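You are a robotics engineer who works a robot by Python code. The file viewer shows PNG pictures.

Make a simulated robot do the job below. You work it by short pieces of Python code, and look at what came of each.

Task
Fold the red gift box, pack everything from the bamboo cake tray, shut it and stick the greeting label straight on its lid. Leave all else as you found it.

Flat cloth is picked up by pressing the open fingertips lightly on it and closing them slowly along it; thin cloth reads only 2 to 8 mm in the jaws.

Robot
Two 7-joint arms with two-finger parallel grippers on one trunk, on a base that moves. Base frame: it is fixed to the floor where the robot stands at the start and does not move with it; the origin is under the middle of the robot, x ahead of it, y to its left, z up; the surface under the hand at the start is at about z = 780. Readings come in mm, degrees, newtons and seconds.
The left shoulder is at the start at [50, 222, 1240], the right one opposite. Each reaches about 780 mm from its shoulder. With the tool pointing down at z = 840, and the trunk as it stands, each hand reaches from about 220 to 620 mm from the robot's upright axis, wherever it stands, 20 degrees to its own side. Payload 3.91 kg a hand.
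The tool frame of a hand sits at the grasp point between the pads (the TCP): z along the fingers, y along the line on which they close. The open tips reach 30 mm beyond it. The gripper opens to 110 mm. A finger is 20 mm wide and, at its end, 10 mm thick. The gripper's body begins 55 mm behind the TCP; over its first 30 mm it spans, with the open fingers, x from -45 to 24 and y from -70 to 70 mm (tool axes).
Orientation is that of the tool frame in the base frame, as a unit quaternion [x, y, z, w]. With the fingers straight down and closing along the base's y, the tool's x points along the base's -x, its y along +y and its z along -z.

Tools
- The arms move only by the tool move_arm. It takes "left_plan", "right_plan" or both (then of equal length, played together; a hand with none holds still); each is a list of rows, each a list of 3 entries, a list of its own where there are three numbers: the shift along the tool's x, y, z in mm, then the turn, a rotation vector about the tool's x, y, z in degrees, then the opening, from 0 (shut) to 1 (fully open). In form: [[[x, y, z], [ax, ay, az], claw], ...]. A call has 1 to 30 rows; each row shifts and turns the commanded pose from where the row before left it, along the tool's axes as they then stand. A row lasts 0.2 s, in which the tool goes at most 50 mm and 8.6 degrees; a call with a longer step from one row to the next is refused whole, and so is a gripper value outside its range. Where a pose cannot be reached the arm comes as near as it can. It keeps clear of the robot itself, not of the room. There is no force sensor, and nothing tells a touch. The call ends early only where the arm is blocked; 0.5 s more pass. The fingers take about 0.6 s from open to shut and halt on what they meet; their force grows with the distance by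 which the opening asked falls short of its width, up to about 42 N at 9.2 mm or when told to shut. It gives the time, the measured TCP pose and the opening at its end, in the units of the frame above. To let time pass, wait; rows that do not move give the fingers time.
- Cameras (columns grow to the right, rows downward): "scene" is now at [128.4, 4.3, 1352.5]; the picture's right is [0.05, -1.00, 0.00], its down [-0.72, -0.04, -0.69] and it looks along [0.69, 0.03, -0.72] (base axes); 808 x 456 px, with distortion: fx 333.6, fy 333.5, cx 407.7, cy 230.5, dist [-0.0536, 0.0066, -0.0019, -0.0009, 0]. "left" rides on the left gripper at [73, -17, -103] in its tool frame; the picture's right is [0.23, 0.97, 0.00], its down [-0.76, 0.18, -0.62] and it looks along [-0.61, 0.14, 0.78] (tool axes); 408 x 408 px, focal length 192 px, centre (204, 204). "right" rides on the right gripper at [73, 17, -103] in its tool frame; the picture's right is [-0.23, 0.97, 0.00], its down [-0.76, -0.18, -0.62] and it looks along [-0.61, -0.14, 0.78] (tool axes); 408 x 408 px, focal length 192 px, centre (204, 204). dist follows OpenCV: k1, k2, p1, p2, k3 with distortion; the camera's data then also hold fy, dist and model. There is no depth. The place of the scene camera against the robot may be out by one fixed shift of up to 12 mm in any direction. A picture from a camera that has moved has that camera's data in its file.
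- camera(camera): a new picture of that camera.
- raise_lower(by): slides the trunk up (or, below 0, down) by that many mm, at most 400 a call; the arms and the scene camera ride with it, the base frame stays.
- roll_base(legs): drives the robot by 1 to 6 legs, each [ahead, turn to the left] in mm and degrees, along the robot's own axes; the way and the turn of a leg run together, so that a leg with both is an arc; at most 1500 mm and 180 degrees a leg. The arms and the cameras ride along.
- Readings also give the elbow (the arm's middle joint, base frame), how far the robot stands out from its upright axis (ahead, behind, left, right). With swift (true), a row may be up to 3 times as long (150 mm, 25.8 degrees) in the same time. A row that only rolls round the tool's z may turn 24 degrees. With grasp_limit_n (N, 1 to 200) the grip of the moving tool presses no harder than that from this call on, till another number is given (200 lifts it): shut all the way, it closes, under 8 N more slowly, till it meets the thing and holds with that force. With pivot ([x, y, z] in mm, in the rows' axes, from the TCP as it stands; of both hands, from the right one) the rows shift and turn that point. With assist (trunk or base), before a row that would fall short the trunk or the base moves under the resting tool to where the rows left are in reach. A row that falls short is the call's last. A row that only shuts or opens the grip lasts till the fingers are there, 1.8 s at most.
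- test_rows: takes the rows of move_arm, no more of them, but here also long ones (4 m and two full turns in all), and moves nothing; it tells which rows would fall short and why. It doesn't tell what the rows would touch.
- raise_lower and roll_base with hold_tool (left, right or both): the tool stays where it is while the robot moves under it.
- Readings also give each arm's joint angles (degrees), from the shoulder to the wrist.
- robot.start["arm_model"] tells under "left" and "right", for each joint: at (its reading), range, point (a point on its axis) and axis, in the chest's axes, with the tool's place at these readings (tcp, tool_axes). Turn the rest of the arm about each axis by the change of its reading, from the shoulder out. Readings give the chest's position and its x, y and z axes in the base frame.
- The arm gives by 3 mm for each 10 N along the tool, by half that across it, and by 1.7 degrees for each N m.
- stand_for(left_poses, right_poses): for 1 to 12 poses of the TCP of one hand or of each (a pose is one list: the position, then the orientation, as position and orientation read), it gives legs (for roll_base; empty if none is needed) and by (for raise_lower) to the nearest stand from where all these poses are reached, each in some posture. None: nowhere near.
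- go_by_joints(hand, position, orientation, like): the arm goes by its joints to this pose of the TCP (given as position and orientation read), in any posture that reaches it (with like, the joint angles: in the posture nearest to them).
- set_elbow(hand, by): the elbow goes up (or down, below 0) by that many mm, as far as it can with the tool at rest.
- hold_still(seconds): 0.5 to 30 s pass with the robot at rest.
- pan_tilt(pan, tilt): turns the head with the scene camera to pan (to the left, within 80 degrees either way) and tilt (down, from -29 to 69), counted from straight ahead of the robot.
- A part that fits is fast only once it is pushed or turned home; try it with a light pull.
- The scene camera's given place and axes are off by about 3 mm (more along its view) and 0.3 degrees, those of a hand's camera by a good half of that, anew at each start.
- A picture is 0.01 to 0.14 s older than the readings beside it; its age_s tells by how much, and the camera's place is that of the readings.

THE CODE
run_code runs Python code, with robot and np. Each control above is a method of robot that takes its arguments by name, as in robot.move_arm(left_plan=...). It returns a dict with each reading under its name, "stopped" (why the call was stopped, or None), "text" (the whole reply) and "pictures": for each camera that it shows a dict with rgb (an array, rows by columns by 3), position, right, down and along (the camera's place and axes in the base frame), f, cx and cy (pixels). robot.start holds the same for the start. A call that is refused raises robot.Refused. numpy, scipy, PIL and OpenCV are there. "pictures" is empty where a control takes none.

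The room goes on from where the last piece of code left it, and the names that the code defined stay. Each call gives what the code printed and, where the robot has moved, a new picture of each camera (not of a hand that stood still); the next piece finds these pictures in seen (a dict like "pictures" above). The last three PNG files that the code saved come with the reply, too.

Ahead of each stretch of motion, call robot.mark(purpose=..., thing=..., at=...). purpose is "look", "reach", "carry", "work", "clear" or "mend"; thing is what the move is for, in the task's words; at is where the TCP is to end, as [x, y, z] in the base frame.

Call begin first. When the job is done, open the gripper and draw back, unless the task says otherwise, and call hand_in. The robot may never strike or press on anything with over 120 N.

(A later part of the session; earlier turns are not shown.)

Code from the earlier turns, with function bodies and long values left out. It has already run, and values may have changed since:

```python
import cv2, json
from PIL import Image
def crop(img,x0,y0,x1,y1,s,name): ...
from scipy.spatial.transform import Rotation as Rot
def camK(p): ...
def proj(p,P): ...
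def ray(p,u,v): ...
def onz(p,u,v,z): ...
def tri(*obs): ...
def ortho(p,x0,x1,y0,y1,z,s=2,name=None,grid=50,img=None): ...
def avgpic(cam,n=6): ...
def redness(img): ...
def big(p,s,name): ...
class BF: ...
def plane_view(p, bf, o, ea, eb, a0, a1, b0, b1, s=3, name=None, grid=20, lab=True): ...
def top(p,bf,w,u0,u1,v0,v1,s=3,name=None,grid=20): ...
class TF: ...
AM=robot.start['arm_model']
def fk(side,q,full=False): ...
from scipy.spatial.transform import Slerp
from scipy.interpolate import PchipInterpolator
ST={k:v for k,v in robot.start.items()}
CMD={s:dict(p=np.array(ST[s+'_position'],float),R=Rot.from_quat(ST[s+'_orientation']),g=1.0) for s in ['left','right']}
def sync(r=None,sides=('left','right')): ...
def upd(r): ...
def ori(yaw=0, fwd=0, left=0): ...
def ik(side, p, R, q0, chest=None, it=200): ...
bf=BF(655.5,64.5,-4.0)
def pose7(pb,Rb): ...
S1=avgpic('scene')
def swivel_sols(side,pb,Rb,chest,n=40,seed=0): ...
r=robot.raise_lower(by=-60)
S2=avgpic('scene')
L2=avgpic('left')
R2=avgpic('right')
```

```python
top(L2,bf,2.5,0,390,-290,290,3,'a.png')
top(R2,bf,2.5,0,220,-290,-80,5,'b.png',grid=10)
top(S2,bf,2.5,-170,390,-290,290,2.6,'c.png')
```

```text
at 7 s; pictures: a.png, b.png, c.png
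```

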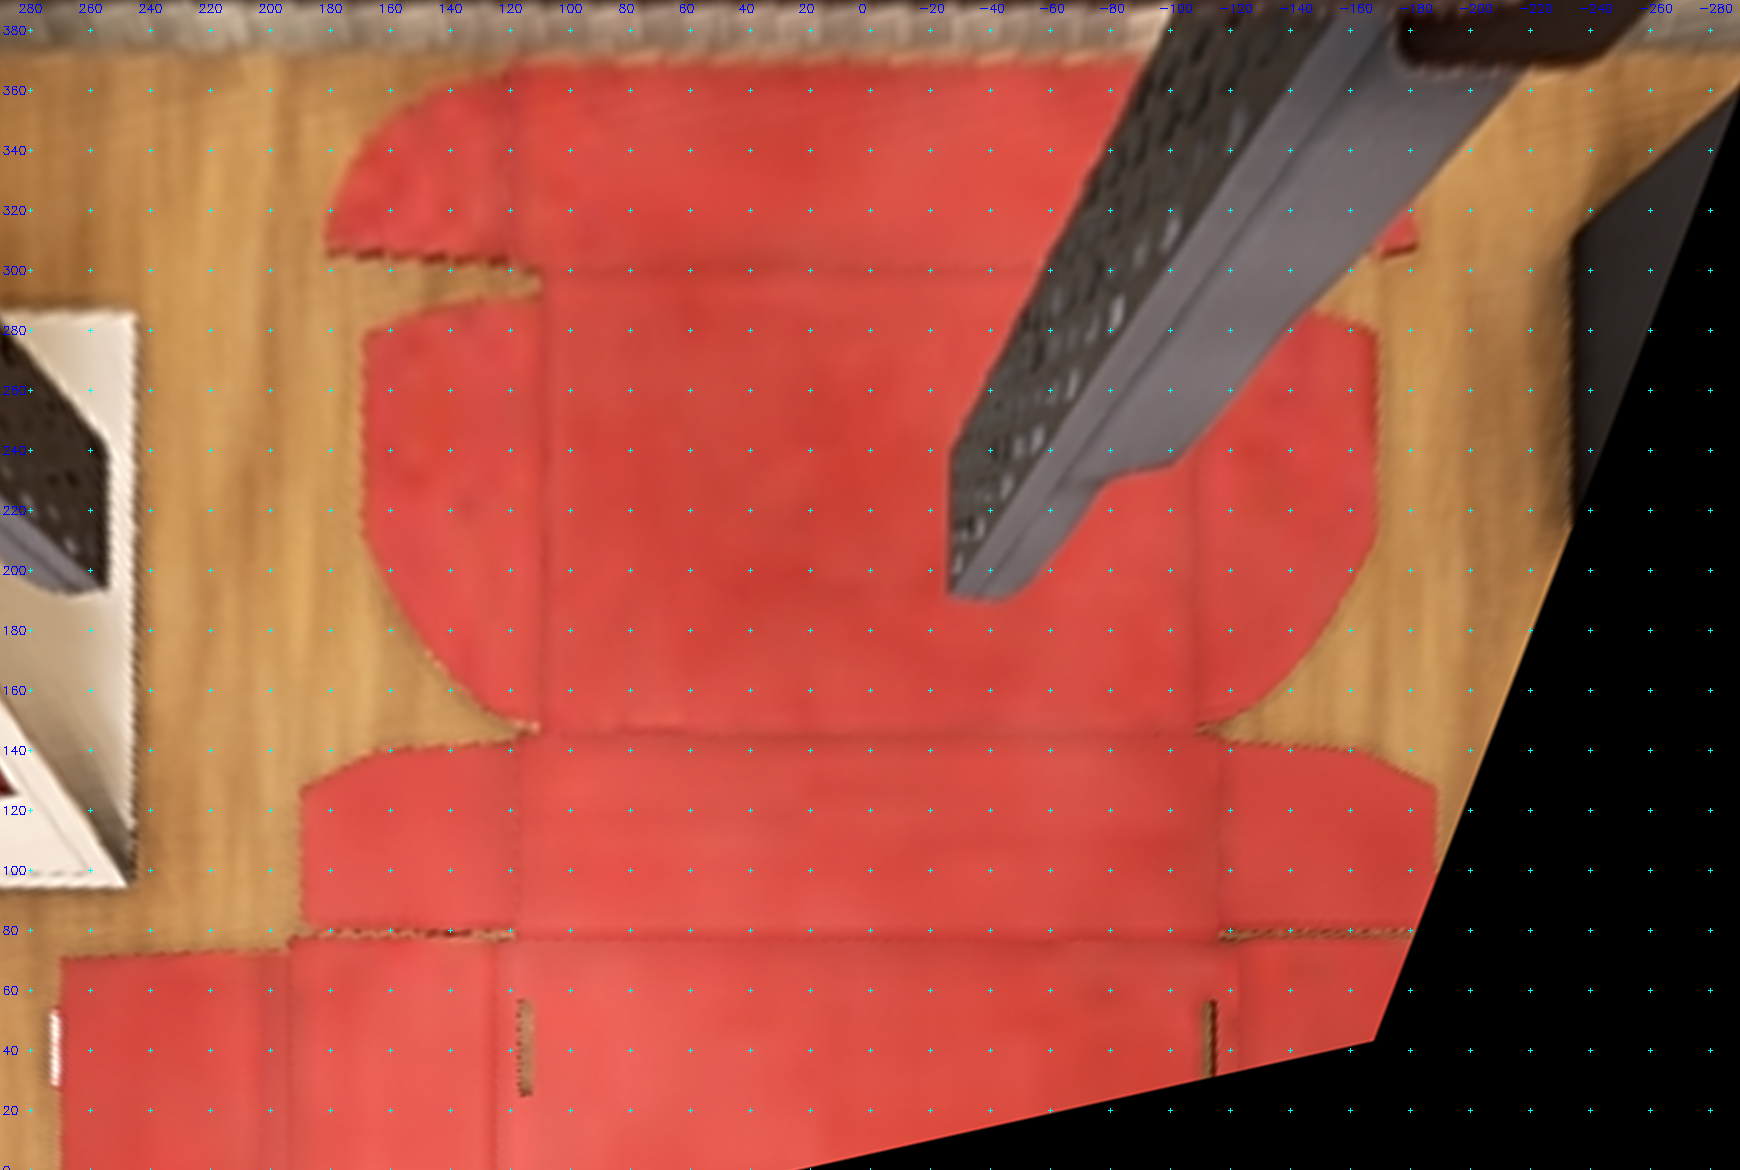

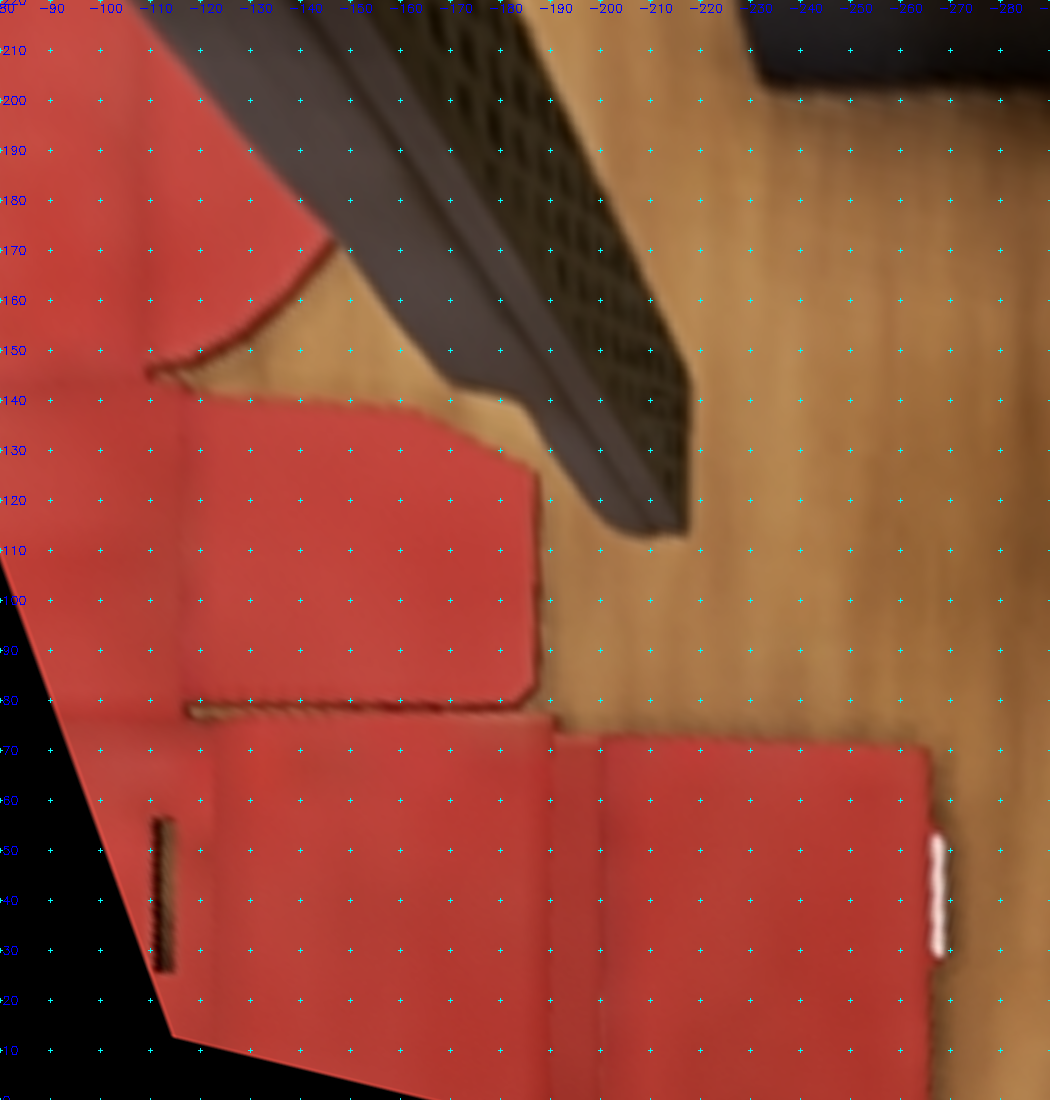

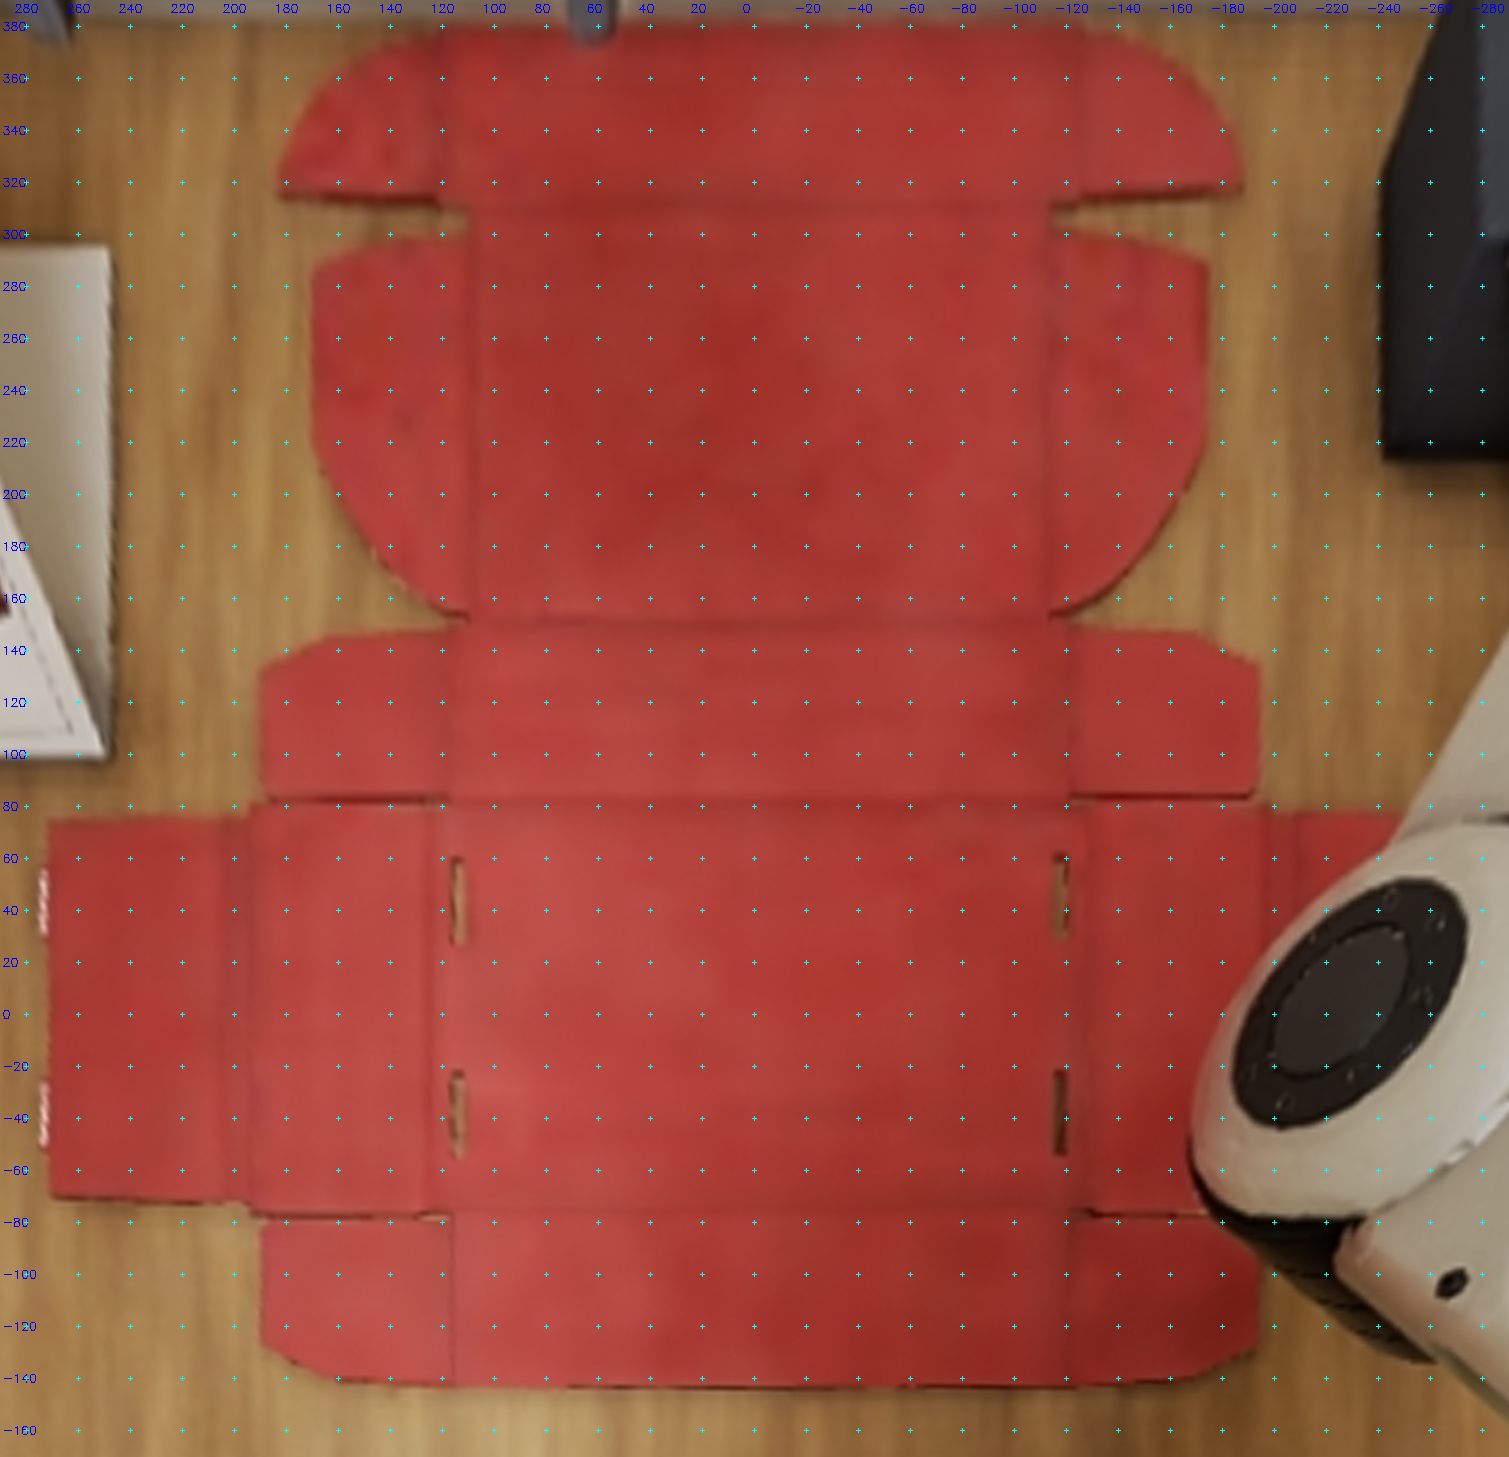

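```python
TH=3.0
def mir(poly,su=1,sv=1): return [(su*a,sv*b) for a,b in poly]
earp=[(79.5,116.5),(79.5,185),(83,188.5),(126.5,188.5),(139.5,162),(142.5,116.5)]
dustp=[(147,109),(150,122),(158,134),(175,149),(195,162),(214,169),(279,169),(286,152),(290,130),(291,109)]
tearp=[(303,120.5),(306,181),(320,180),(337,173),(351,160),(361,141),(365,120.5)]
PAN={}  # name: parent, hinge point, hinge axis, polygon
PAN['base']=(None,None,None,[(-77,-124),(-77,124),(77,124),(77,-124)])
PAN['front']=('base',(-77,0),(0,1),[(-77,-116.5),(-77,116.5),(-143,116.5),(-143,-116.5)])
PAN['back']=('base',(77,0),(0,-1),[(77,-116.5),(77,116.5),(145,116.5),(145,-116.5)])
PAN['lid']=('back',(145,0),(0,-1),[(145,-109),(145,109),(300,109),(300,-109)])
PAN['tuck']=('lid',(300,0),(0,-1),[(300,-120.5),(300,120.5),(367,120.5),(367,-120.5)])
for n,sv in (('L',1),('R',-1)):
    PAN['fe'+n]=('front',(0,116.5*sv),(sv,0),mir(earp,-1,sv))
    PAN['be'+n]=('back',(0,116.5*sv),(sv,0),mir(earp,1,sv))
    PAN['side'+n]=('base',(0,124*sv),(sv,0),mir([(-77,124),(77,124),(77,191.5),(-77,191.5)],1,sv))
    PAN['spine'+n]=('side'+n,(0,191.5*sv),(sv,0),mir([(-74,191.5),(74,191.5),(74,202),(-74,202)],1,sv))
    PAN['inner'+n]=('spine'+n,(0,202*sv),(sv,0),mir([(-74,202),(74,202),(71,267.5),(53,267.5),(53,270.5),(29,270.5),(29,267.5),(-29,267.5),(-29,270.5),(-53,270.5),(-53,267.5),(-71,267.5)],1,sv))
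    PAN['dust'+n]=('lid',(0,109*sv),(sv,0),mir(dustp,1,sv))
    PAN['te'+n]=('tuck',(0,120.5*sv),(sv,0),mir(tearp,1,sv))
ANG={k:0. for k in PAN}
def pT(name,ang):
    par,hp,ax,poly=PAN[name]
    if par is None: return np.eye(3),np.zeros(3)
    Rp,tp=pT(par,ang); h=np.array([hp[0],hp[1],TH/2])
    Ri=Rot.from_rotvec(np.array([ax[0],ax[1],0.])*np.radians(ang.get(name,0))).as_matrix()
    return Rp@Ri, Rp@(h-Ri@h)+tp
def pp(name,u,v,ang,w=TH/2):
    R,t=pT(name,ang); return R@np.array([u,v,w])+t
def ppoly(name,ang,w=TH/2):
    R,t=pT(name,ang); return np.array([[a,b,w] for a,b in PAN[name][3]])@R.T+t
SC_D=np.array([3,2,-9.5])
def fix(p,cam):
    p=dict(p)
    if cam=='scene': p['position']=np.array(p['position'])+SC_D
    return p
def pic(cam,n=4): return fix(avgpic(cam,n),cam)
def overlay(p,ang,name,box=None,s=3,names=None,b=None,w=TH/2,extra=None):
    b=b or bf
    H,Wd=p['rgb'].shape[:2]; x0,y0,x1,y1=box or (0,0,Wd,H)
    im=cv2.resize(p['rgb'][y0:y1,x0:x1],None,fx=s,fy=s,interpolation=cv2.INTER_CUBIC)
    for n in (names if names is not None else PAN):
        P=ppoly(n,ang,w); P=np.vstack([P,P[:1]])
        Q=np.vstack([np.linspace(P[i],P[i+1],max(2,int(np.linalg.norm(P[i+1]-P[i])/4))) for i in range(len(P)-1)])
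        uv=(proj(p,b.W(Q))-[x0,y0]+0.5)*s-0.5
        for a in uv:
            if abs(a).max()<5000: cv2.circle(im,(int(round(a[0])),int(round(a[1]))),1,(0,255,255),-1)
    if extra is not None:
        for a in (proj(p,b.W(np.array(extra,float)))-[x0,y0]+0.5)*s-0.5:
            if abs(a).max()<5000: cv2.drawMarker(im,(int(round(a[0])),int(round(a[1]))),(0,255,0),cv2.MARKER_CROSS,9,1)
    if name: Image.fromarray(im).save(name)
    return im
overlay(fix(S2,'scene'),ANG,'a.png',(210,70,560,330),4,w=TH)
overlay(L2,ANG,'b.png',None,3,w=TH)
# gripper boxes (tool frame): centre, half sizes
def gboxes(side,gw):
    B=[]
    for s in (1,-1):
        B.append(('f%+d'%s,[0,s*(gw/2+5),15],[10,5,15])); B.append(('F%+d'%s,[0,s*(gw/2+7.5),-27.5],[10,7.5,27.5]))
    hy=max(58,gw/2+17)
    B.append(('body',[-10.5,0,-70],[34.5,hy,15])); B.append(('body2',[-10.5,0,-97],[34.5,60,12])); B.append(('wrist',[0,0,-165],[38,38,58]))
    B.append(('cam',[80,-17 if side=='left' else 17,-112],[22,20,22]))
    return B
def panel_pts(ang,names=None,step=3):
    out={}
    for n in (names or PAN):
        poly=np.array(PAN[n][3],np.float32); R,t=pT(n,ang)
        if (n,step) not in _pc:
            g=np.array([(a,b) for a in np.arange(poly[:,0].min(),poly[:,0].max(),step) for b in np.arange(poly[:,1].min(),poly[:,1].max(),step) if cv2.pointPolygonTest(poly,(float(a),float(b)),False)>=0])
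            P=np.vstack([poly,poly[:1]]); e=np.vstack([np.linspace(P[i],P[i+1],max(2,int(np.linalg.norm(P[i+1]-P[i])/2))) for i in range(len(P)-1)])
            g=np.vstack([g,e]); _pc[(n,step)]=np.c_[g,np.full(len(g),TH/2)]
        out[n]=_pc[(n,step)]@R.T+t
    return out
_pc={}
def boxdist(P,c,h):
    d=np.abs(P-c)-h; return np.linalg.norm(np.maximum(d,0),axis=1)+np.minimum(d.max(1),0)
def clear(side,pb,Rb,gw,ang,thr=6,names=None):
    res=[]
    for n,P in panel_pts(ang,names).items():
        Q=Rb.inv().apply(P-pb)
        for bn,c,h in gboxes(side,gw):
            d=boxdist(Q,np.array(c),np.array(h)).min()-TH/2
            if d<thr: res.append((n,bn,round(float(d),1)))
    for bn,c,h in gboxes(side,gw):
        cs=np.array(c)+np.array(h)*np.array([[i,j,k] for i in(-1,1) for j in(-1,1) for k in(-1,1)])
        z=(Rb.apply(cs)+pb)[:,2].min()
        if z<thr: res.append(('table',bn,round(float(z),1)))
    return res
def hh(l,r):
    best=(1e9,)
    g=np.array([[i,j,k] for i in np.linspace(-1,1,7) for j in np.linspace(-1,1,7) for k in np.linspace(-1,1,7)])
    for bn,c,h in gboxes('left',l[2]):
        P=l[1].apply(np.array(c)+g*np.array(h))+l[0]; Q=r[1].inv().apply(P-r[0])
        for bn2,c2,h2 in gboxes('right',r[2]):
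            d=boxdist(Q,np.array(c2),np.array(h2)).min()
            if d<best[0]: best=(round(float(d),1),bn,bn2)
    return best
def chestW(P): 
    return np.array(P)@np.array(ST['chest axes'])+np.array(ST['chest position'])
tp=np.array([-125,-35,110.]); tR=ori(90,5)
q1,ep,er,el=ik('right',bf.W(tp),bf.R*tR,[70,25,-105,110,62,-70,0]); print(q1.round(),ep,er,el.round())
q0=np.array(ST['right_joint angles'])
for s in np.linspace(0,1,9):
    t,T,pts,axs=fk('right',q0+s*(q1-q0),True); print(round(s,2),bf.B(chestW(t)).round(),'elbow',chestW(pts[3]).round(),'z',T[:,2].round(2))
```

```text
[  77.   18. -100.  124.   67.  -87.   18.] 0.0002853180750611634 6.399588490060525e-06 [ 559. -244. 1112.]
0.0 [  78. -302.  123.] elbow [501. -78. 986.] z [ 0. -0. -1.]
0.12 [ 147. -275.  232.] elbow [ 518.  -98. 1001.] z [ 0.38 -0.08 -0.92]
0.25 [ 177. -211.  331.] elbow [ 533. -117. 1016.] z [ 0.66 -0.05 -0.75]
0.38 [ 169. -122.  394.] elbow [ 544. -136. 1032.] z [ 0.81  0.08 -0.58]
0.5 [131. -30. 405.] elbow [ 553. -156. 1048.] z [ 0.82  0.25 -0.52]
0.62 [ 74.  39. 363.] elbow [ 559. -176. 1064.] z [ 0.72  0.37 -0.58]
0.75 [ 11.  64. 281.] elbow [ 562. -197. 1080.] z [ 0.56  0.38 -0.74]
0.88 [-56.  37. 188.] elbow [ 562. -220. 1096.] z [ 0.34  0.25 -0.91]
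1.0 [-125.  -35.  110.] elbow [ 560. -243. 1112.] z [ 0.09  0.   -1.  ]
at 7 s; pictures: a.png, b.png
```

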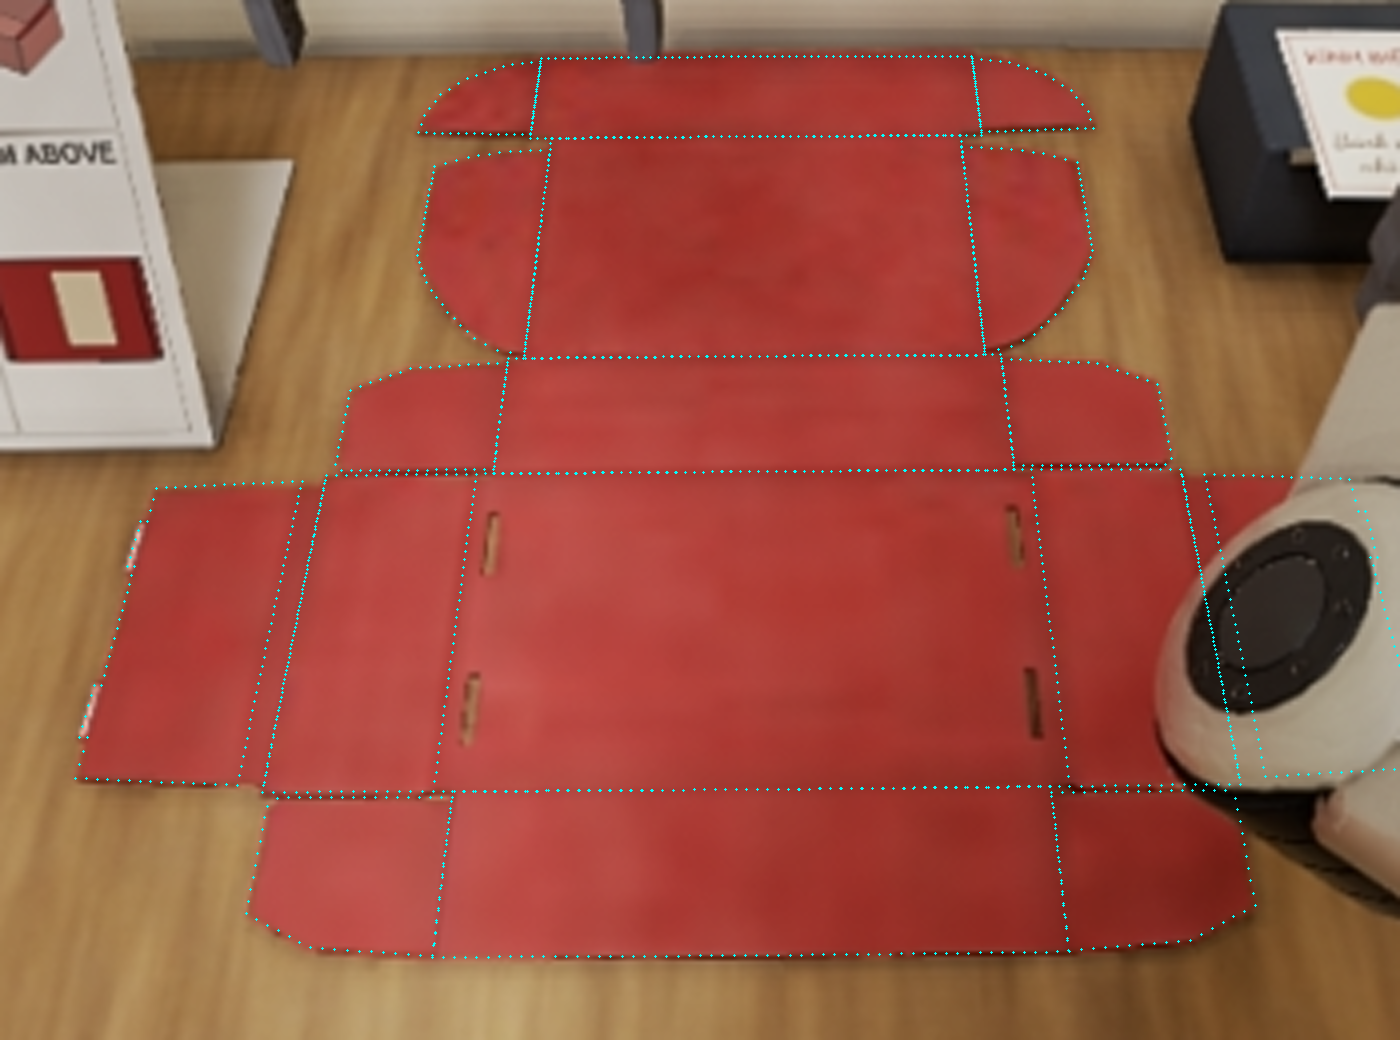

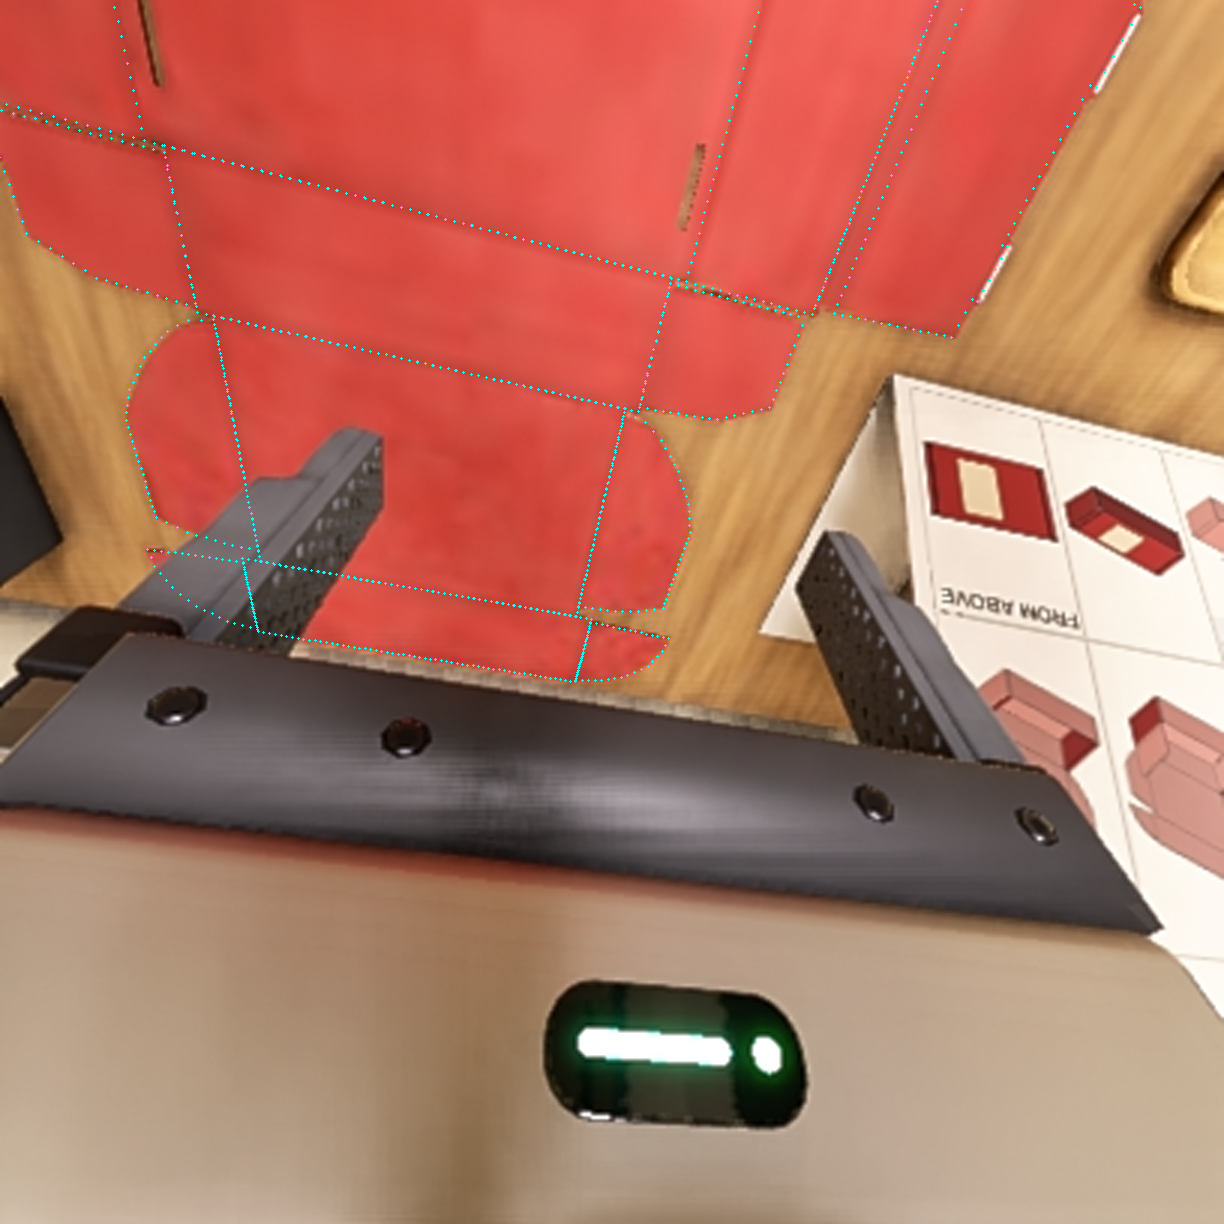

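```python
def cur(side):  # commanded pose in box frame
    return (bf.B(CMD[side]['p']), bf.R.inv()*CMD[side]['R'], CMD[side]['g']*110)
def meas(side):
    return (bf.B(ST[side+'_position']), bf.R.inv()*Rot.from_quat(ST[side+'_orientation']), ST[side+'_width'])
def nrows(a,b,v=40,w=7.5):
    d=np.linalg.norm(np.array(b[0],float)-a[0]); an=np.degrees((a[1].inv()*b[1]).magnitude())
    return max(1,int(np.ceil(max(d/v,an/w)-1e-6)))
def lin(a,b,n=None,v=40,w=7.5):
    n=n or nrows(a,b,v,w); rv=(a[1].inv()*b[1]).as_rotvec()
    return [(np.array(a[0],float)+(np.array(b[0],float)-a[0])*t, a[1]*Rot.from_rotvec(rv*t), a[2]+(b[2]-a[2])*t) for t in np.arange(1,n+1)/n]
def chain(a,*wps,v=40,w=7.5):
    out=[]
    for b in wps:
        n=b[3] if len(b)>3 else None
        out+=lin(a,b,n,v,w); a=(np.array(b[0],float),b[1],b[2])
    return out
def smooth(a,*wps,v=40,w=7.5,n=None):
    # rounded path through the waypoints (shape preserving), even pace
    pts=[a]+list(wps); T=[0]
    for i in range(len(pts)-1):
        d=np.linalg.norm(np.array(pts[i+1][0],float)-pts[i][0]); an=np.degrees((pts[i][1].inv()*pts[i+1][1]).magnitude())
        T.append(T[-1]+max(d/v,an/w,0.3))
    P=PchipInterpolator(T,np.array([p[0] for p in pts],float)); S=Slerp(T,Rot.concatenate([p[1] for p in pts])); G=[p[2] for p in pts]
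    n=n or int(np.ceil(T[-1]))
    while True:
        ts=np.minimum(np.linspace(0,T[-1],n+1),T[-1]); Q=P(ts)
        if np.linalg.norm(np.diff(Q,axis=0),axis=1).max()<=min(49,v*1.25): break
        n+=1
    return [(P(t),S(t),float(np.interp(t,T,G))) for t in ts[1:]]
def torows(side,poses):
    p,R=CMD[side]['p'],CMD[side]['R']; rows=[]
    for pb,Rb,g in [x[:3] for x in poses]:
        pw=bf.W(pb); Rw=bf.R*Rb
        rows.append([[float(x) for x in R.inv().apply(pw-p)],[float(x) for x in np.degrees((R.inv()*Rw).as_rotvec())],float(np.clip(g/110,0,1))]); p,R=pw,Rw
    return rows
def pad(L,R):
    if L and R:
        n=max(len(L),len(R)); L=L+[L[-1]]*(n-len(L)); R=R+[R[-1]]*(n-len(R))
    return L,R
def test(L=None,R=None):
    L,R=pad(L,R); n=len(L or R); idx=list(range(n)) if n<=30 else sorted(set(np.linspace(0,n-1,30).round().astype(int)))
    kw={}
    if L: kw['left_plan']=torows('left',[L[i] for i in idx])
    if R: kw['right_plan']=torows('right',[R[i] for i in idx])
    t=robot.test_rows(**kw)['text']; print('test',n,'rows:',t); return t
def status():
    for s in ('left','right'):
        m=meas(s); c=cur(s)
        print(s,'meas',m[0].round(1),'err',(m[0]-c[0]).round(1),'rot',np.degrees((m[1]*c[1].inv()).as_rotvec()).round(1),'w',m[2],'q',np.round(ST[s+'_joint angles']),'elbow',np.round(ST[s+'_elbow']))
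    print('clock',ST['clock'],'chest',ST['chest position'])
def run(L=None,R=None,quiet=False,**kw):
    L,R=pad(L,R); n=len(L or R); nch=int(np.ceil(n/30)); sz=int(np.ceil(n/nch))
    for i in range(0,n,sz):
        k=dict(kw)
        if L: k['left_plan']=torows('left',L[i:i+sz])
        if R: k['right_plan']=torows('right',R[i:i+sz])
        r=robot.move_arm(**k); upd(r)
        for s,P in (('left',L),('right',R)):
            if P:
                e=P[i:i+sz][-1]; CMD[s].update(p=bf.W(e[0]),R=bf.R*e[1],g=float(np.clip(e[2]/110,0,1)))
        if r['stopped'] or 'short' in r['text']:
            print('STOPPED',r['text']); status(); sync(sides=[s for s,P in (('left',L),('right',R)) if P]); raise RuntimeError('stopped')
    if not quiet: status()
    return r
def mark(purpose,thing,pb): robot.mark(purpose=purpose,thing=thing,at=[float(x) for x in bf.W(pb).round()])
def at(pt_box,Rb,gw,off):  # pose with tool-frame point off at pt_box
    return (np.array(pt_box,float)-Rb.apply(off),Rb,gw)
# holder and lifter
Rh=ori(0,-10)
hold=at([20,50,3],Rh,110,[0,0,30]); 
def lifter(pt,fwd,gw=40): return at(pt,ori(90,fwd),gw,[0,gw/2,30])
l0=lifter([-149,-35,25],6); lend=lifter([-52,-35,45],30)
print(hh(hold,l0),hh(hold,lend),hh(hold,lifter([-77,-35,50],15)))
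L=smooth(cur('left'),(hold[0]+[0,0,25],Rh,110)); R=smooth(cur('right'),l0)
test(L,R)
```

```text
(23.0, 'cam', 'body') (3.0, 'cam', 'body') (3.0, 'cam', 'body')
test 13 rows: right hand would fall short: row 1, 2, 3, 4, 5, 6, 7, 8, 9 (row 1: the arm would meet the robot's body; short by 23.0 mm and 6.0 degrees; another posture of the arm reaches the last pose; with assist the robot looks for a place from which the rows are in reach)
at 7 s; pictures: scene
```

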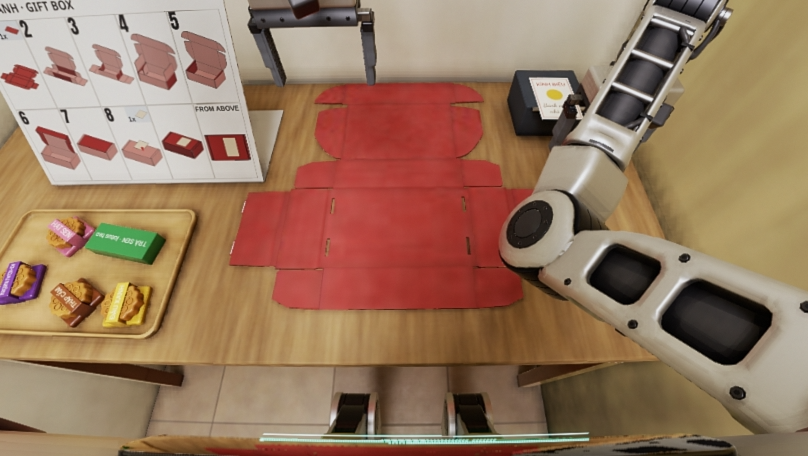

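```python
q0=np.array(ST['right_joint angles'])
def swing(side,q0,q1):
    P=[];E=[]
    for s in np.linspace(0,1,21):
        t,T,pts,axs=fk(side,q0+s*(q1-q0),True); P.append(bf.B(chestW(t))); E.append(chestW(pts[3]))
    P=np.array(P); d=P[-1]-P[0]; d/=np.linalg.norm(d); off=(P-P[0])-np.outer((P-P[0])@d,d)
    return np.linalg.norm(off,axis=1).max().round(),P.max(0).round(),P.min(0).round(),np.min(E,0).round()
for tp,tR in [([-125,-35,70],ori(90,6)),([-100,-150,80],ori(60,6)),([-40,-230,80],ori(30,10))]:
    for like in ([25,15,-40,110,25,-108,0],[40,25,-65,115,45,-100,0],[60,25,-85,115,55,-90,0]):
        q1,ep,er,el=ik('right',bf.W(tp),bf.R*tR,like); print(tp,q1.round(),round(ep,1),el.round(),swing('right',q0,q1))
c=cur('right')
for wps in [[([78,-300,60],ori(0,25),110),([-60,-200,60],ori(40,25),80),l0],[([78,-340,70],ori(0,20),110),([-60,-250,60],ori(40,20),80),l0],[([40,-300,60],ori(0,0),110),([-60,-200,60],ori(40,6),80),l0]]:
    R=smooth(c,*wps); test(None,R)
```

```text
[-125, -35, 70] [  33.   15.  -69.  121.   34. -113.  -10.] 0.0 [ 444. -222.  939.] (np.float64(170.0), array([132., -31., 230.]), array([-125., -302.,   70.]), array([ 445., -222.,  939.]))
[-125, -35, 70] [  41.   18.  -76.  121.   41. -108.   -2.] 0.0 [ 473. -236.  965.] (np.float64(209.0), array([146., -20., 262.]), array([-125., -302.,   70.]), array([ 473., -236.,  965.]))
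[-125, -35, 70] [ 57.  20. -91. 121.  51. -97.   9.] 0.0 [ 519. -248. 1024.] (np.float64(282.0), array([166.,  17., 324.]), array([-125., -302.,   70.]), array([ 501., -248.,  986.]))
[-100, -150, 80] [  21.   31.  -47.  131.   35. -113.    1.] 0.0 [ 379. -299.  940.] (np.float64(94.0), array([ 110., -150.,  205.]), array([-100., -320.,   80.]), array([ 379., -298.,  933.]))
[-100, -150, 80] [  34.   39.  -61.  131.   45. -104.   12.] 0.0 [ 412. -334.  984.] (np.float64(155.0), array([ 137., -143.,  256.]), array([-100., -321.,   80.]), array([ 413., -333.,  963.]))
[-100, -150, 80] [ 53.  44. -81. 131.  53. -92.  22.] 0.0 [ 452. -356. 1046.] (np.float64(245.0), array([ 165., -109.,  330.]), array([-100., -316.,   80.]), array([ 453., -356.,  986.]))
[-40, -230, 80] [  12.   31.  -23.  124.   31. -110.    6.] 0.0 [ 344. -299.  929.] (np.float64(36.0), array([  90., -229.,  160.]), array([ -40., -342.,   80.]), array([ 345., -298.,  920.]))
[-40, -230, 80] [ 28.  49. -46. 124.  47. -95.  24.] 0.0 [ 376. -372. 1005.] (np.float64(96.0), array([ 139., -229.,  237.]), array([ -40., -348.,   80.]), array([ 377., -372.,  959.]))
[-40, -230, 80] [ 50.  57. -72. 124.  54. -83.  34.] 0.0 [ 405. -398. 1070.] (np.float64(190.0), array([ 174., -199.,  319.]), array([ -40., -337.,   80.]), array([ 406., -398.,  984.]))
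test 16 rows: right hand would fall short: row 3, 4, 5, 6, 7, 8, 9, 10, 11, 12 (row 3: the arm would meet the robot's body; short by 6.0 mm and 3.0 degrees; another posture of the arm reaches the last pose; with assist the robot looks for a place from which the rows are in reach)
test 15 rows: every row is in reach
test 15 rows: right hand would fall short: row 3, 4, 5, 6, 7, 8, 9, 10, 11 (row 3: the arm would meet the robot's body; short by 5.0 mm and 2.0 degrees; another posture of the arm reaches the last pose; with assist the robot looks for a place from which the rows are in reach)
at 7 s; pictures: scene
```

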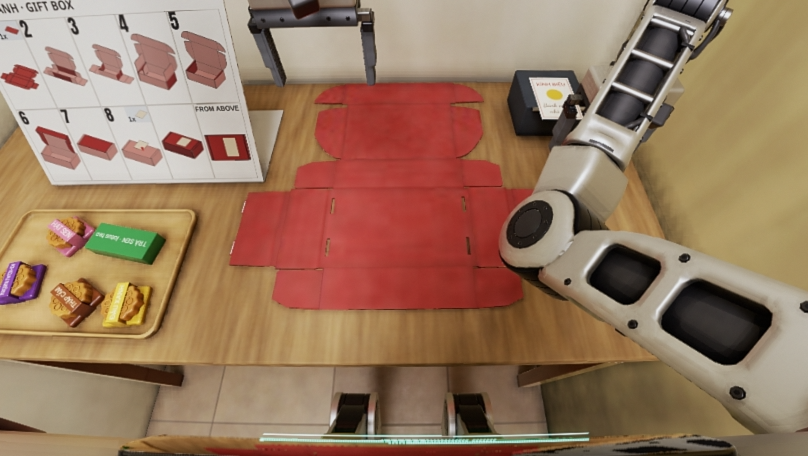

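```python
def ry(a): return Rot.from_rotvec([0,np.radians(a),0])
def rx(a): return Rot.from_rotvec([np.radians(a),0,0])
def rz(a): return Rot.from_rotvec([0,0,np.radians(a)])
Rh=ori(-15)*ry(10); print(Rh.apply([0,0,1]))
hold=at([25,55,3],Rh,110,[0,0,30])
VL=-42
l0=lifter([-152,VL,25],6); lend=lifter([-52,VL,45],30)
print(hh(hold,l0),hh(hold,lend),hh(hold,lifter([-77,VL,50],15)))
L=smooth(cur('left'),(hold[0]+[0,0,20],Rh,110))
for wps in [[([70,-325,75],ori(10,20),110),([-50,-220,60],ori(45,20),80),l0],[([70,-335,75],ori(10,20),110),([-50,-240,60],ori(45,20),80),l0],[([78,-340,70],ori(0,20),110),([-60,-250,60],ori(40,20),80),l0]]:
    R=smooth(cur('right'),*wps); L=smooth(cur('left'),(hold[0]+[0,0,20],Rh,110),n=len(R))
    if 'every' in test(L,R): break
print([np.round(r[0]) for r in R])
```

```text
[-0.16773126  0.04494346 -0.98480775]
(43.9, 'cam', 'body2') (25.5, 'body', 'f-1') (25.9, 'cam', 'body')
test 14 rows: every row is in reach
[array([  76., -317.,  103.]), array([  74., -323.,   86.]), array([  70., -325.,   75.]), array([  57., -317.,   70.]), array([  30., -297.,   66.]), array([  -3., -269.,   63.]), array([ -34., -239.,   61.]), array([ -55., -213.,   60.]), array([ -73., -187.,   59.]), array([ -89., -160.,   58.]), array([-104., -132.,   58.]), array([-117., -103.,   57.]), array([-127.,  -73.,   57.]), array([-135.,  -42.,   57.])]
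at 7 s; pictures: scene
```

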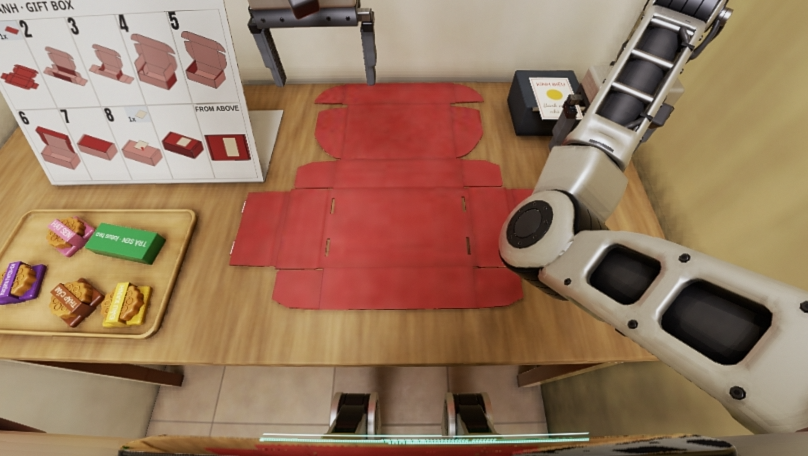

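```python
mark("reach","red gift box, front wall",l0[0])
r=run(L,R)
```

```text
STOPPED clock: 7.9
left_position: [748.6, 140.9, 958.3]
left_orientation: [0.075, 0.997, 0.005, -0.024]
left_width: 110.3
left_joint angles: [96.6, 24.4, -106.0, 83.4, -80.3, 79.4, -127.0]
left_elbow: [606.2, 378.3, 1208.7]
right_position: [703.9, -265.3, 855.9]
right_orientation: [-0.052, 0.983, -0.022, 0.172]
right_width: 103.8
right_joint angles: [27.5, -17.9, 34.0, 102.2, -18.9, -98.1, -46.9]
right_elbow: [438.4, -80.3, 933.2]
right hand out of reach, approached as far as the arm can: row 4 (row 4: the arm would meet the robot's body; short by 16.0 mm and 7.0 degrees)
left joints allow a turn about the tool's z of: [40.0, -310.0]
right joints allow a turn about the tool's z of: [20.0, 0.0]
trunk travel left (down, up): [-422.0, 60.0]
robot x, y, heading: [251.2, 77.4, -4.7]
stands out: [545.0, 293.0, 397.0, 374.0]
chest position: [253.5, 77.3, 1179.8]
chest axes: [[0.9968, -0.0802, -0.0002], [0.0802, 0.9968, -0.0001], [0.0002, 0.0, 1.0]]
head pan, tilt: [0.1, 60.1]
left meas [ 87.5  82.7 175.3] err [ 57.5  29.1 122.8] rot [-0.9 -7.2 10.4] w 110.3 q [  97.   24. -106.   83.  -80.   79. -127.] elbow [ 606.  378. 1209.]
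right meas [  71.3 -325.6   72.9] err [ 206.5 -283.6   16. ] rot [ 17.9 -11.7 -78.1] w 103.8 q [ 28. -18.  34. 102. -19. -98. -47.] elbow [438. -80. 933.]
clock 7.9 chest [253.5, 77.3, 1179.8]
Traceback (most recent call last):
  File "code16", line 3, in <module>
    r=run(L,R)
  File "code13", line 63, in run
    print('STOPPED',r['text']); status(); sync(sides=[s for s,P in (('left',L),('right',R)) if P]); raise RuntimeError('stopped')
                                                                                                    ^^^^^^^^^^^^^^^^^^^^^^^^^^^^^
RuntimeError: stopped
at 8 s; pictures: scene, right, left
```

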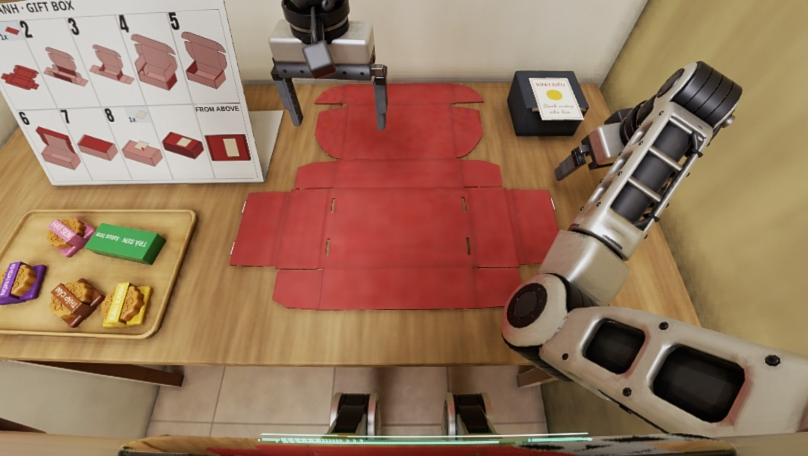

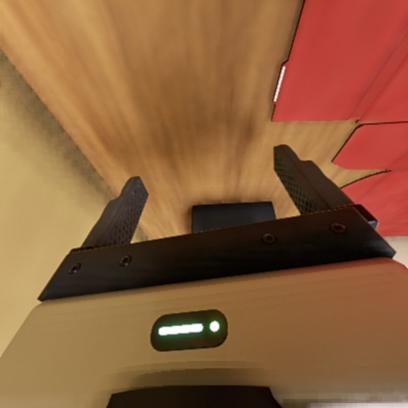

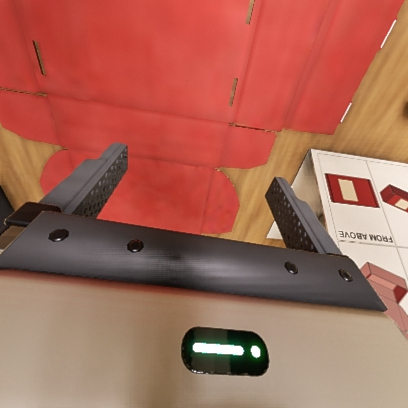

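```python
CMD['right']['g']=ST['right_width']/110
q0=np.array(ST['right_joint angles'])
for tp,tR in [([-135,-42,75],ori(90,6)),([-120,-100,75],ori(80,10))]:
    for like in ([25,15,-50,110,25,-108,0],[40,25,-65,115,45,-100,0],[55,25,-85,115,55,-90,0]):
        q1,ep,er,el=ik('right',bf.W(tp),bf.R*tR,like); print(tp,q1.round(),round(ep,1),el.round(),swing('right',q0,q1))
tp,tR=[-135,-42,75],ori(90,6)
q1,ep,er,el=ik('right',bf.W(tp),bf.R*tR,[40,25,-65,115,45,-100,0])
lp=meas('left')
for s in np.linspace(0,1,9):
    t,T,pts,axs=fk('right',q0+s*(q1-q0),True); Rb=bf.R.inv()*Rot.from_matrix(np.array(ST['chest axes']).T@T)
    print(round(s,2),bf.B(chestW(t)).round(),'elbow',chestW(pts[3]).round(),hh(lp,(bf.B(chestW(t)),Rb,104)))
```

```text
[-135, -42, 75] [  32.   16.  -69.  124.   33. -115.   -9.] 0.0 [ 439. -227.  937.] (np.float64(190.0), array([122., -29., 205.]), array([-135., -325.,   72.]), array([ 439., -226.,  931.]))
[-135, -42, 75] [  41.   19.  -76.  124.   41. -109.   -1.] 0.0 [ 469. -242.  965.] (np.float64(228.0), array([136., -12., 238.]), array([-135., -325.,   72.]), array([ 439., -242.,  933.]))
[-135, -42, 75] [ 55.  21. -89. 124.  50. -99.   9.] 0.0 [ 512. -254. 1018.] (np.float64(289.0), array([154.,  26., 293.]), array([-135., -325.,   72.]), array([ 439., -253.,  933.]))
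[-120, -100, 75] [  23.   25.  -58.  131.   26. -114.  -11.] 0.0 [ 393. -268.  929.] (np.float64(154.0), array([110., -96., 189.]), array([-120., -325.,   72.]), array([ 393., -268.,  919.]))
[-120, -100, 75] [  38.   31.  -72.  131.   37. -106.    2.] 0.0 [ 440. -299.  974.] (np.float64(219.0), array([134., -72., 241.]), array([-120., -325.,   72.]), array([ 439., -298.,  932.]))
[-120, -100, 75] [ 54.  33. -88. 131.  45. -96.  13.] 0.0 [ 482. -313. 1027.] (np.float64(286.0), array([153., -32., 298.]), array([-120., -325.,   72.]), array([ 439., -312.,  933.]))
0.0 [  72. -325.   72.] elbow [439. -79. 933.] (262.5, 'F-1', 'body')
0.12 [ 116. -286.  144.] elbow [448. -99. 935.] (216.0, 'body', 'body')
0.25 [ 135. -228.  199.] elbow [ 456. -119.  937.] (157.9, 'body', 'body')
0.38 [ 130. -162.  231.] elbow [ 463. -139.  940.] (99.6, 'body', 'body')
0.5 [103. -97. 236.] elbow [ 467. -158.  944.] (49.8, 'body', 'body')
0.62 [ 59. -45. 216.] elbow [ 471. -178.  948.] (38.9, 'F-1', 'f+1')
0.75 [  2. -16. 175.] elbow [ 472. -199.  953.] (24.7, 'body', 'body')
0.88 [-64. -14. 125.] elbow [ 472. -220.  958.] (55.1, 'cam', 'body2')
1.0 [-135.  -42.   75.] elbow [ 470. -242.  965.] (118.5, 'cam', 'wrist')
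at 8 s; pictures: none, as the robot has not moved
```

```python
tp,tR=np.array([-85,-170,65.]),ori(65,10)
q1,ep,er,el=ik('right',bf.W(tp),bf.R*tR,[20,28,-45,128,30,-108,0]); print(q1.round(),el.round(),swing('right',q0,q1))
mark("reach","red gift box, front wall",l0[0])
r=robot.go_by_joints(hand='right',position=[float(x) for x in bf.W(tp)],orientation=[float(x) for x in (bf.R*tR).as_quat()],like=[float(x) for x in q1]); upd(r); print(r['text']); sync(sides=['right'])
R=smooth(cur('right'),l0); L=smooth(cur('left'),(hold[0]+[0,0,20],Rh,110)); n=max(len(L),len(R))
R=smooth(cur('right'),l0,n=n); L=smooth(cur('left'),(hold[0]+[0,0,20],Rh,110),n=n)
if 'every' in test(L,R): run(L,R)
```

```text
[  18.   36.  -45.  130.   32. -106.   -8.] [ 362. -318.  947.] (np.float64(128.0), array([ 107., -168.,  178.]), array([ -85., -328.,   65.]), array([ 363., -318.,  916.]))
clock: 10.7
left_position: [748.7, 141.0, 958.8]
left_orientation: [0.074, 0.997, 0.005, -0.024]
left_width: 110.3
left_joint angles: [96.7, 24.4, -106.0, 83.4, -80.2, 79.5, -127.0]
left_elbow: [608.4, 379.0, 1207.2]
right_position: [559.3, -99.1, 847.7]
right_orientation: [-0.504, 0.859, -0.048, 0.073]
right_width: 103.8
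right_joint angles: [18.2, 36.3, -45.5, 129.7, 32.2, -105.1, -7.1]
right_elbow: [362.4, -320.0, 951.5]
trunk travel left (down, up): [-422.0, 60.0]
robot x, y, heading: [251.2, 77.4, -4.7]
stands out: [545.0, 293.0, 397.0, 459.0]
chest position: [253.5, 77.2, 1179.6]
chest axes: [[0.9968, -0.0802, -0.0002], [0.0802, 0.9968, 0.0], [0.0001, 0.0, 1.0]]
head pan, tilt: [0.1, 60.1]
test 4 rows: every row is in reach
left meas [27.2 52.7 50.5] err [-2.8 -0.9 -2. ] rot [-0.2  0.1 -0.3] w 110.3 q [  83.   18. -111.   82.  -85.   72. -132.] elbow [ 608.  347. 1140.]
right meas [-135.3  -43.    58.3] err [-0.1 -1.   1.4] rot [-0.5 -0.2  0.3] w 39.6 q [  34.   18.  -73.  122.   34. -110.   -7.] elbow [ 445. -236.  942.]
clock 11.9 chest [253.2, 77.2, 1180.1]
at 12 s; pictures: scene, right, left
```

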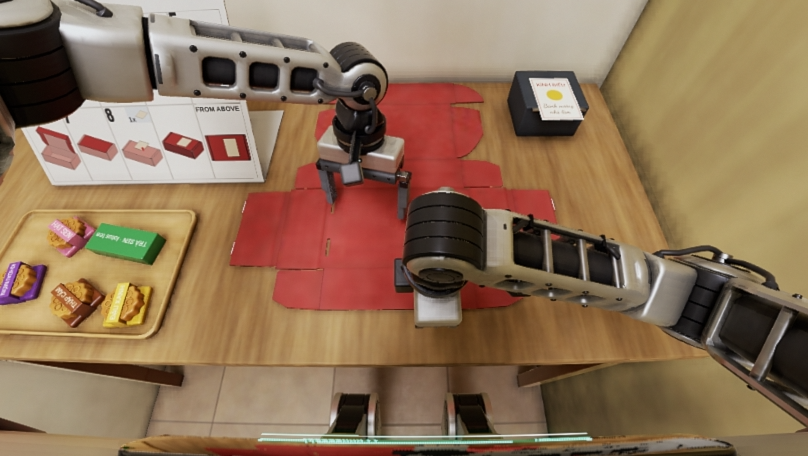

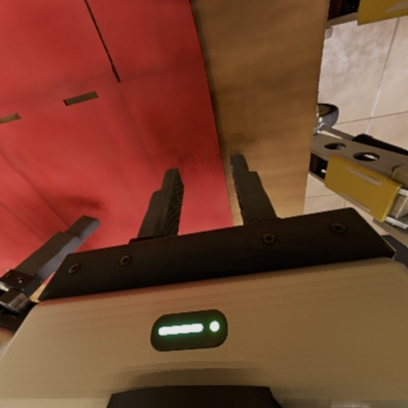

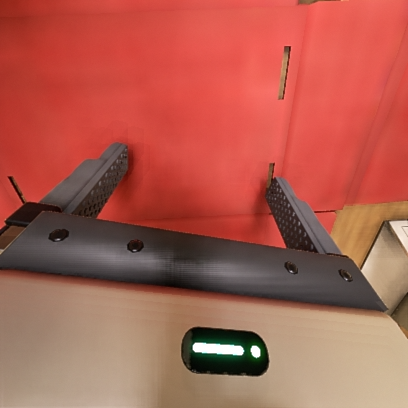

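```python
HC={}
for s in ('left','right'):
    p=robot.start['pictures'][s]; Rt=Rot.from_quat(robot.start[s+'_orientation']); Rc=Rot.from_matrix(np.array([p['right'],p['down'],p['along']]).T)
    HC[s]=(Rt.inv().apply(np.array(p['position'])-robot.start[s+'_position']),Rt.inv()*Rc); print(HC[s][0])
def toolpose(s,p):
    Rc=Rot.from_matrix(np.array([p['right'],p['down'],p['along']]).T); Rt=Rc*HC[s][1].inv()
    return bf.B(np.array(p['position'])-Rt.apply(HC[s][0])), bf.R.inv()*Rt
R3=pic('right'); L3=pic('left')
for s,p in (('left',L3),('right',R3)): print(s,toolpose(s,p)[0].round(1),meas(s)[0].round(1),cur(s)[0].round(1))
def gam(p,g=0.7):
    q=dict(p); q['rgb']=(255*(p['rgb']/255.)**g).astype(np.uint8); return q
def tips(s,gw=None):
    m=meas(s); gw=m[2] if gw is None else gw
    return [m[0]+m[1].apply([x,sy*(gw/2+y),30]) for sy in(1,-1) for x in(-10,10) for y in(0,10)]
overlay(gam(R3),ANG,'a.png',(0,0,408,260),4,w=TH,extra=tips('right'))
overlay(L3,ANG,'b.png',(0,0,408,260),4,w=TH,extra=tips('left'))
top(gam(R3),bf,3,-180,-50,-200,60,6,'c.png',grid=10)
```

```text
[  72.82690835  -16.45417309 -103.14582691]
[  72.6   17.9 -104.7]
left [27.9 53.2 50.7] [27.2 52.7 50.5] [30.  53.7 52.5]
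right [-135.1  -42.6   57.7] [-135.3  -43.    58.3] [-135.2  -42.    56.9]
at 12 s; pictures: a.png, b.png, c.png
```

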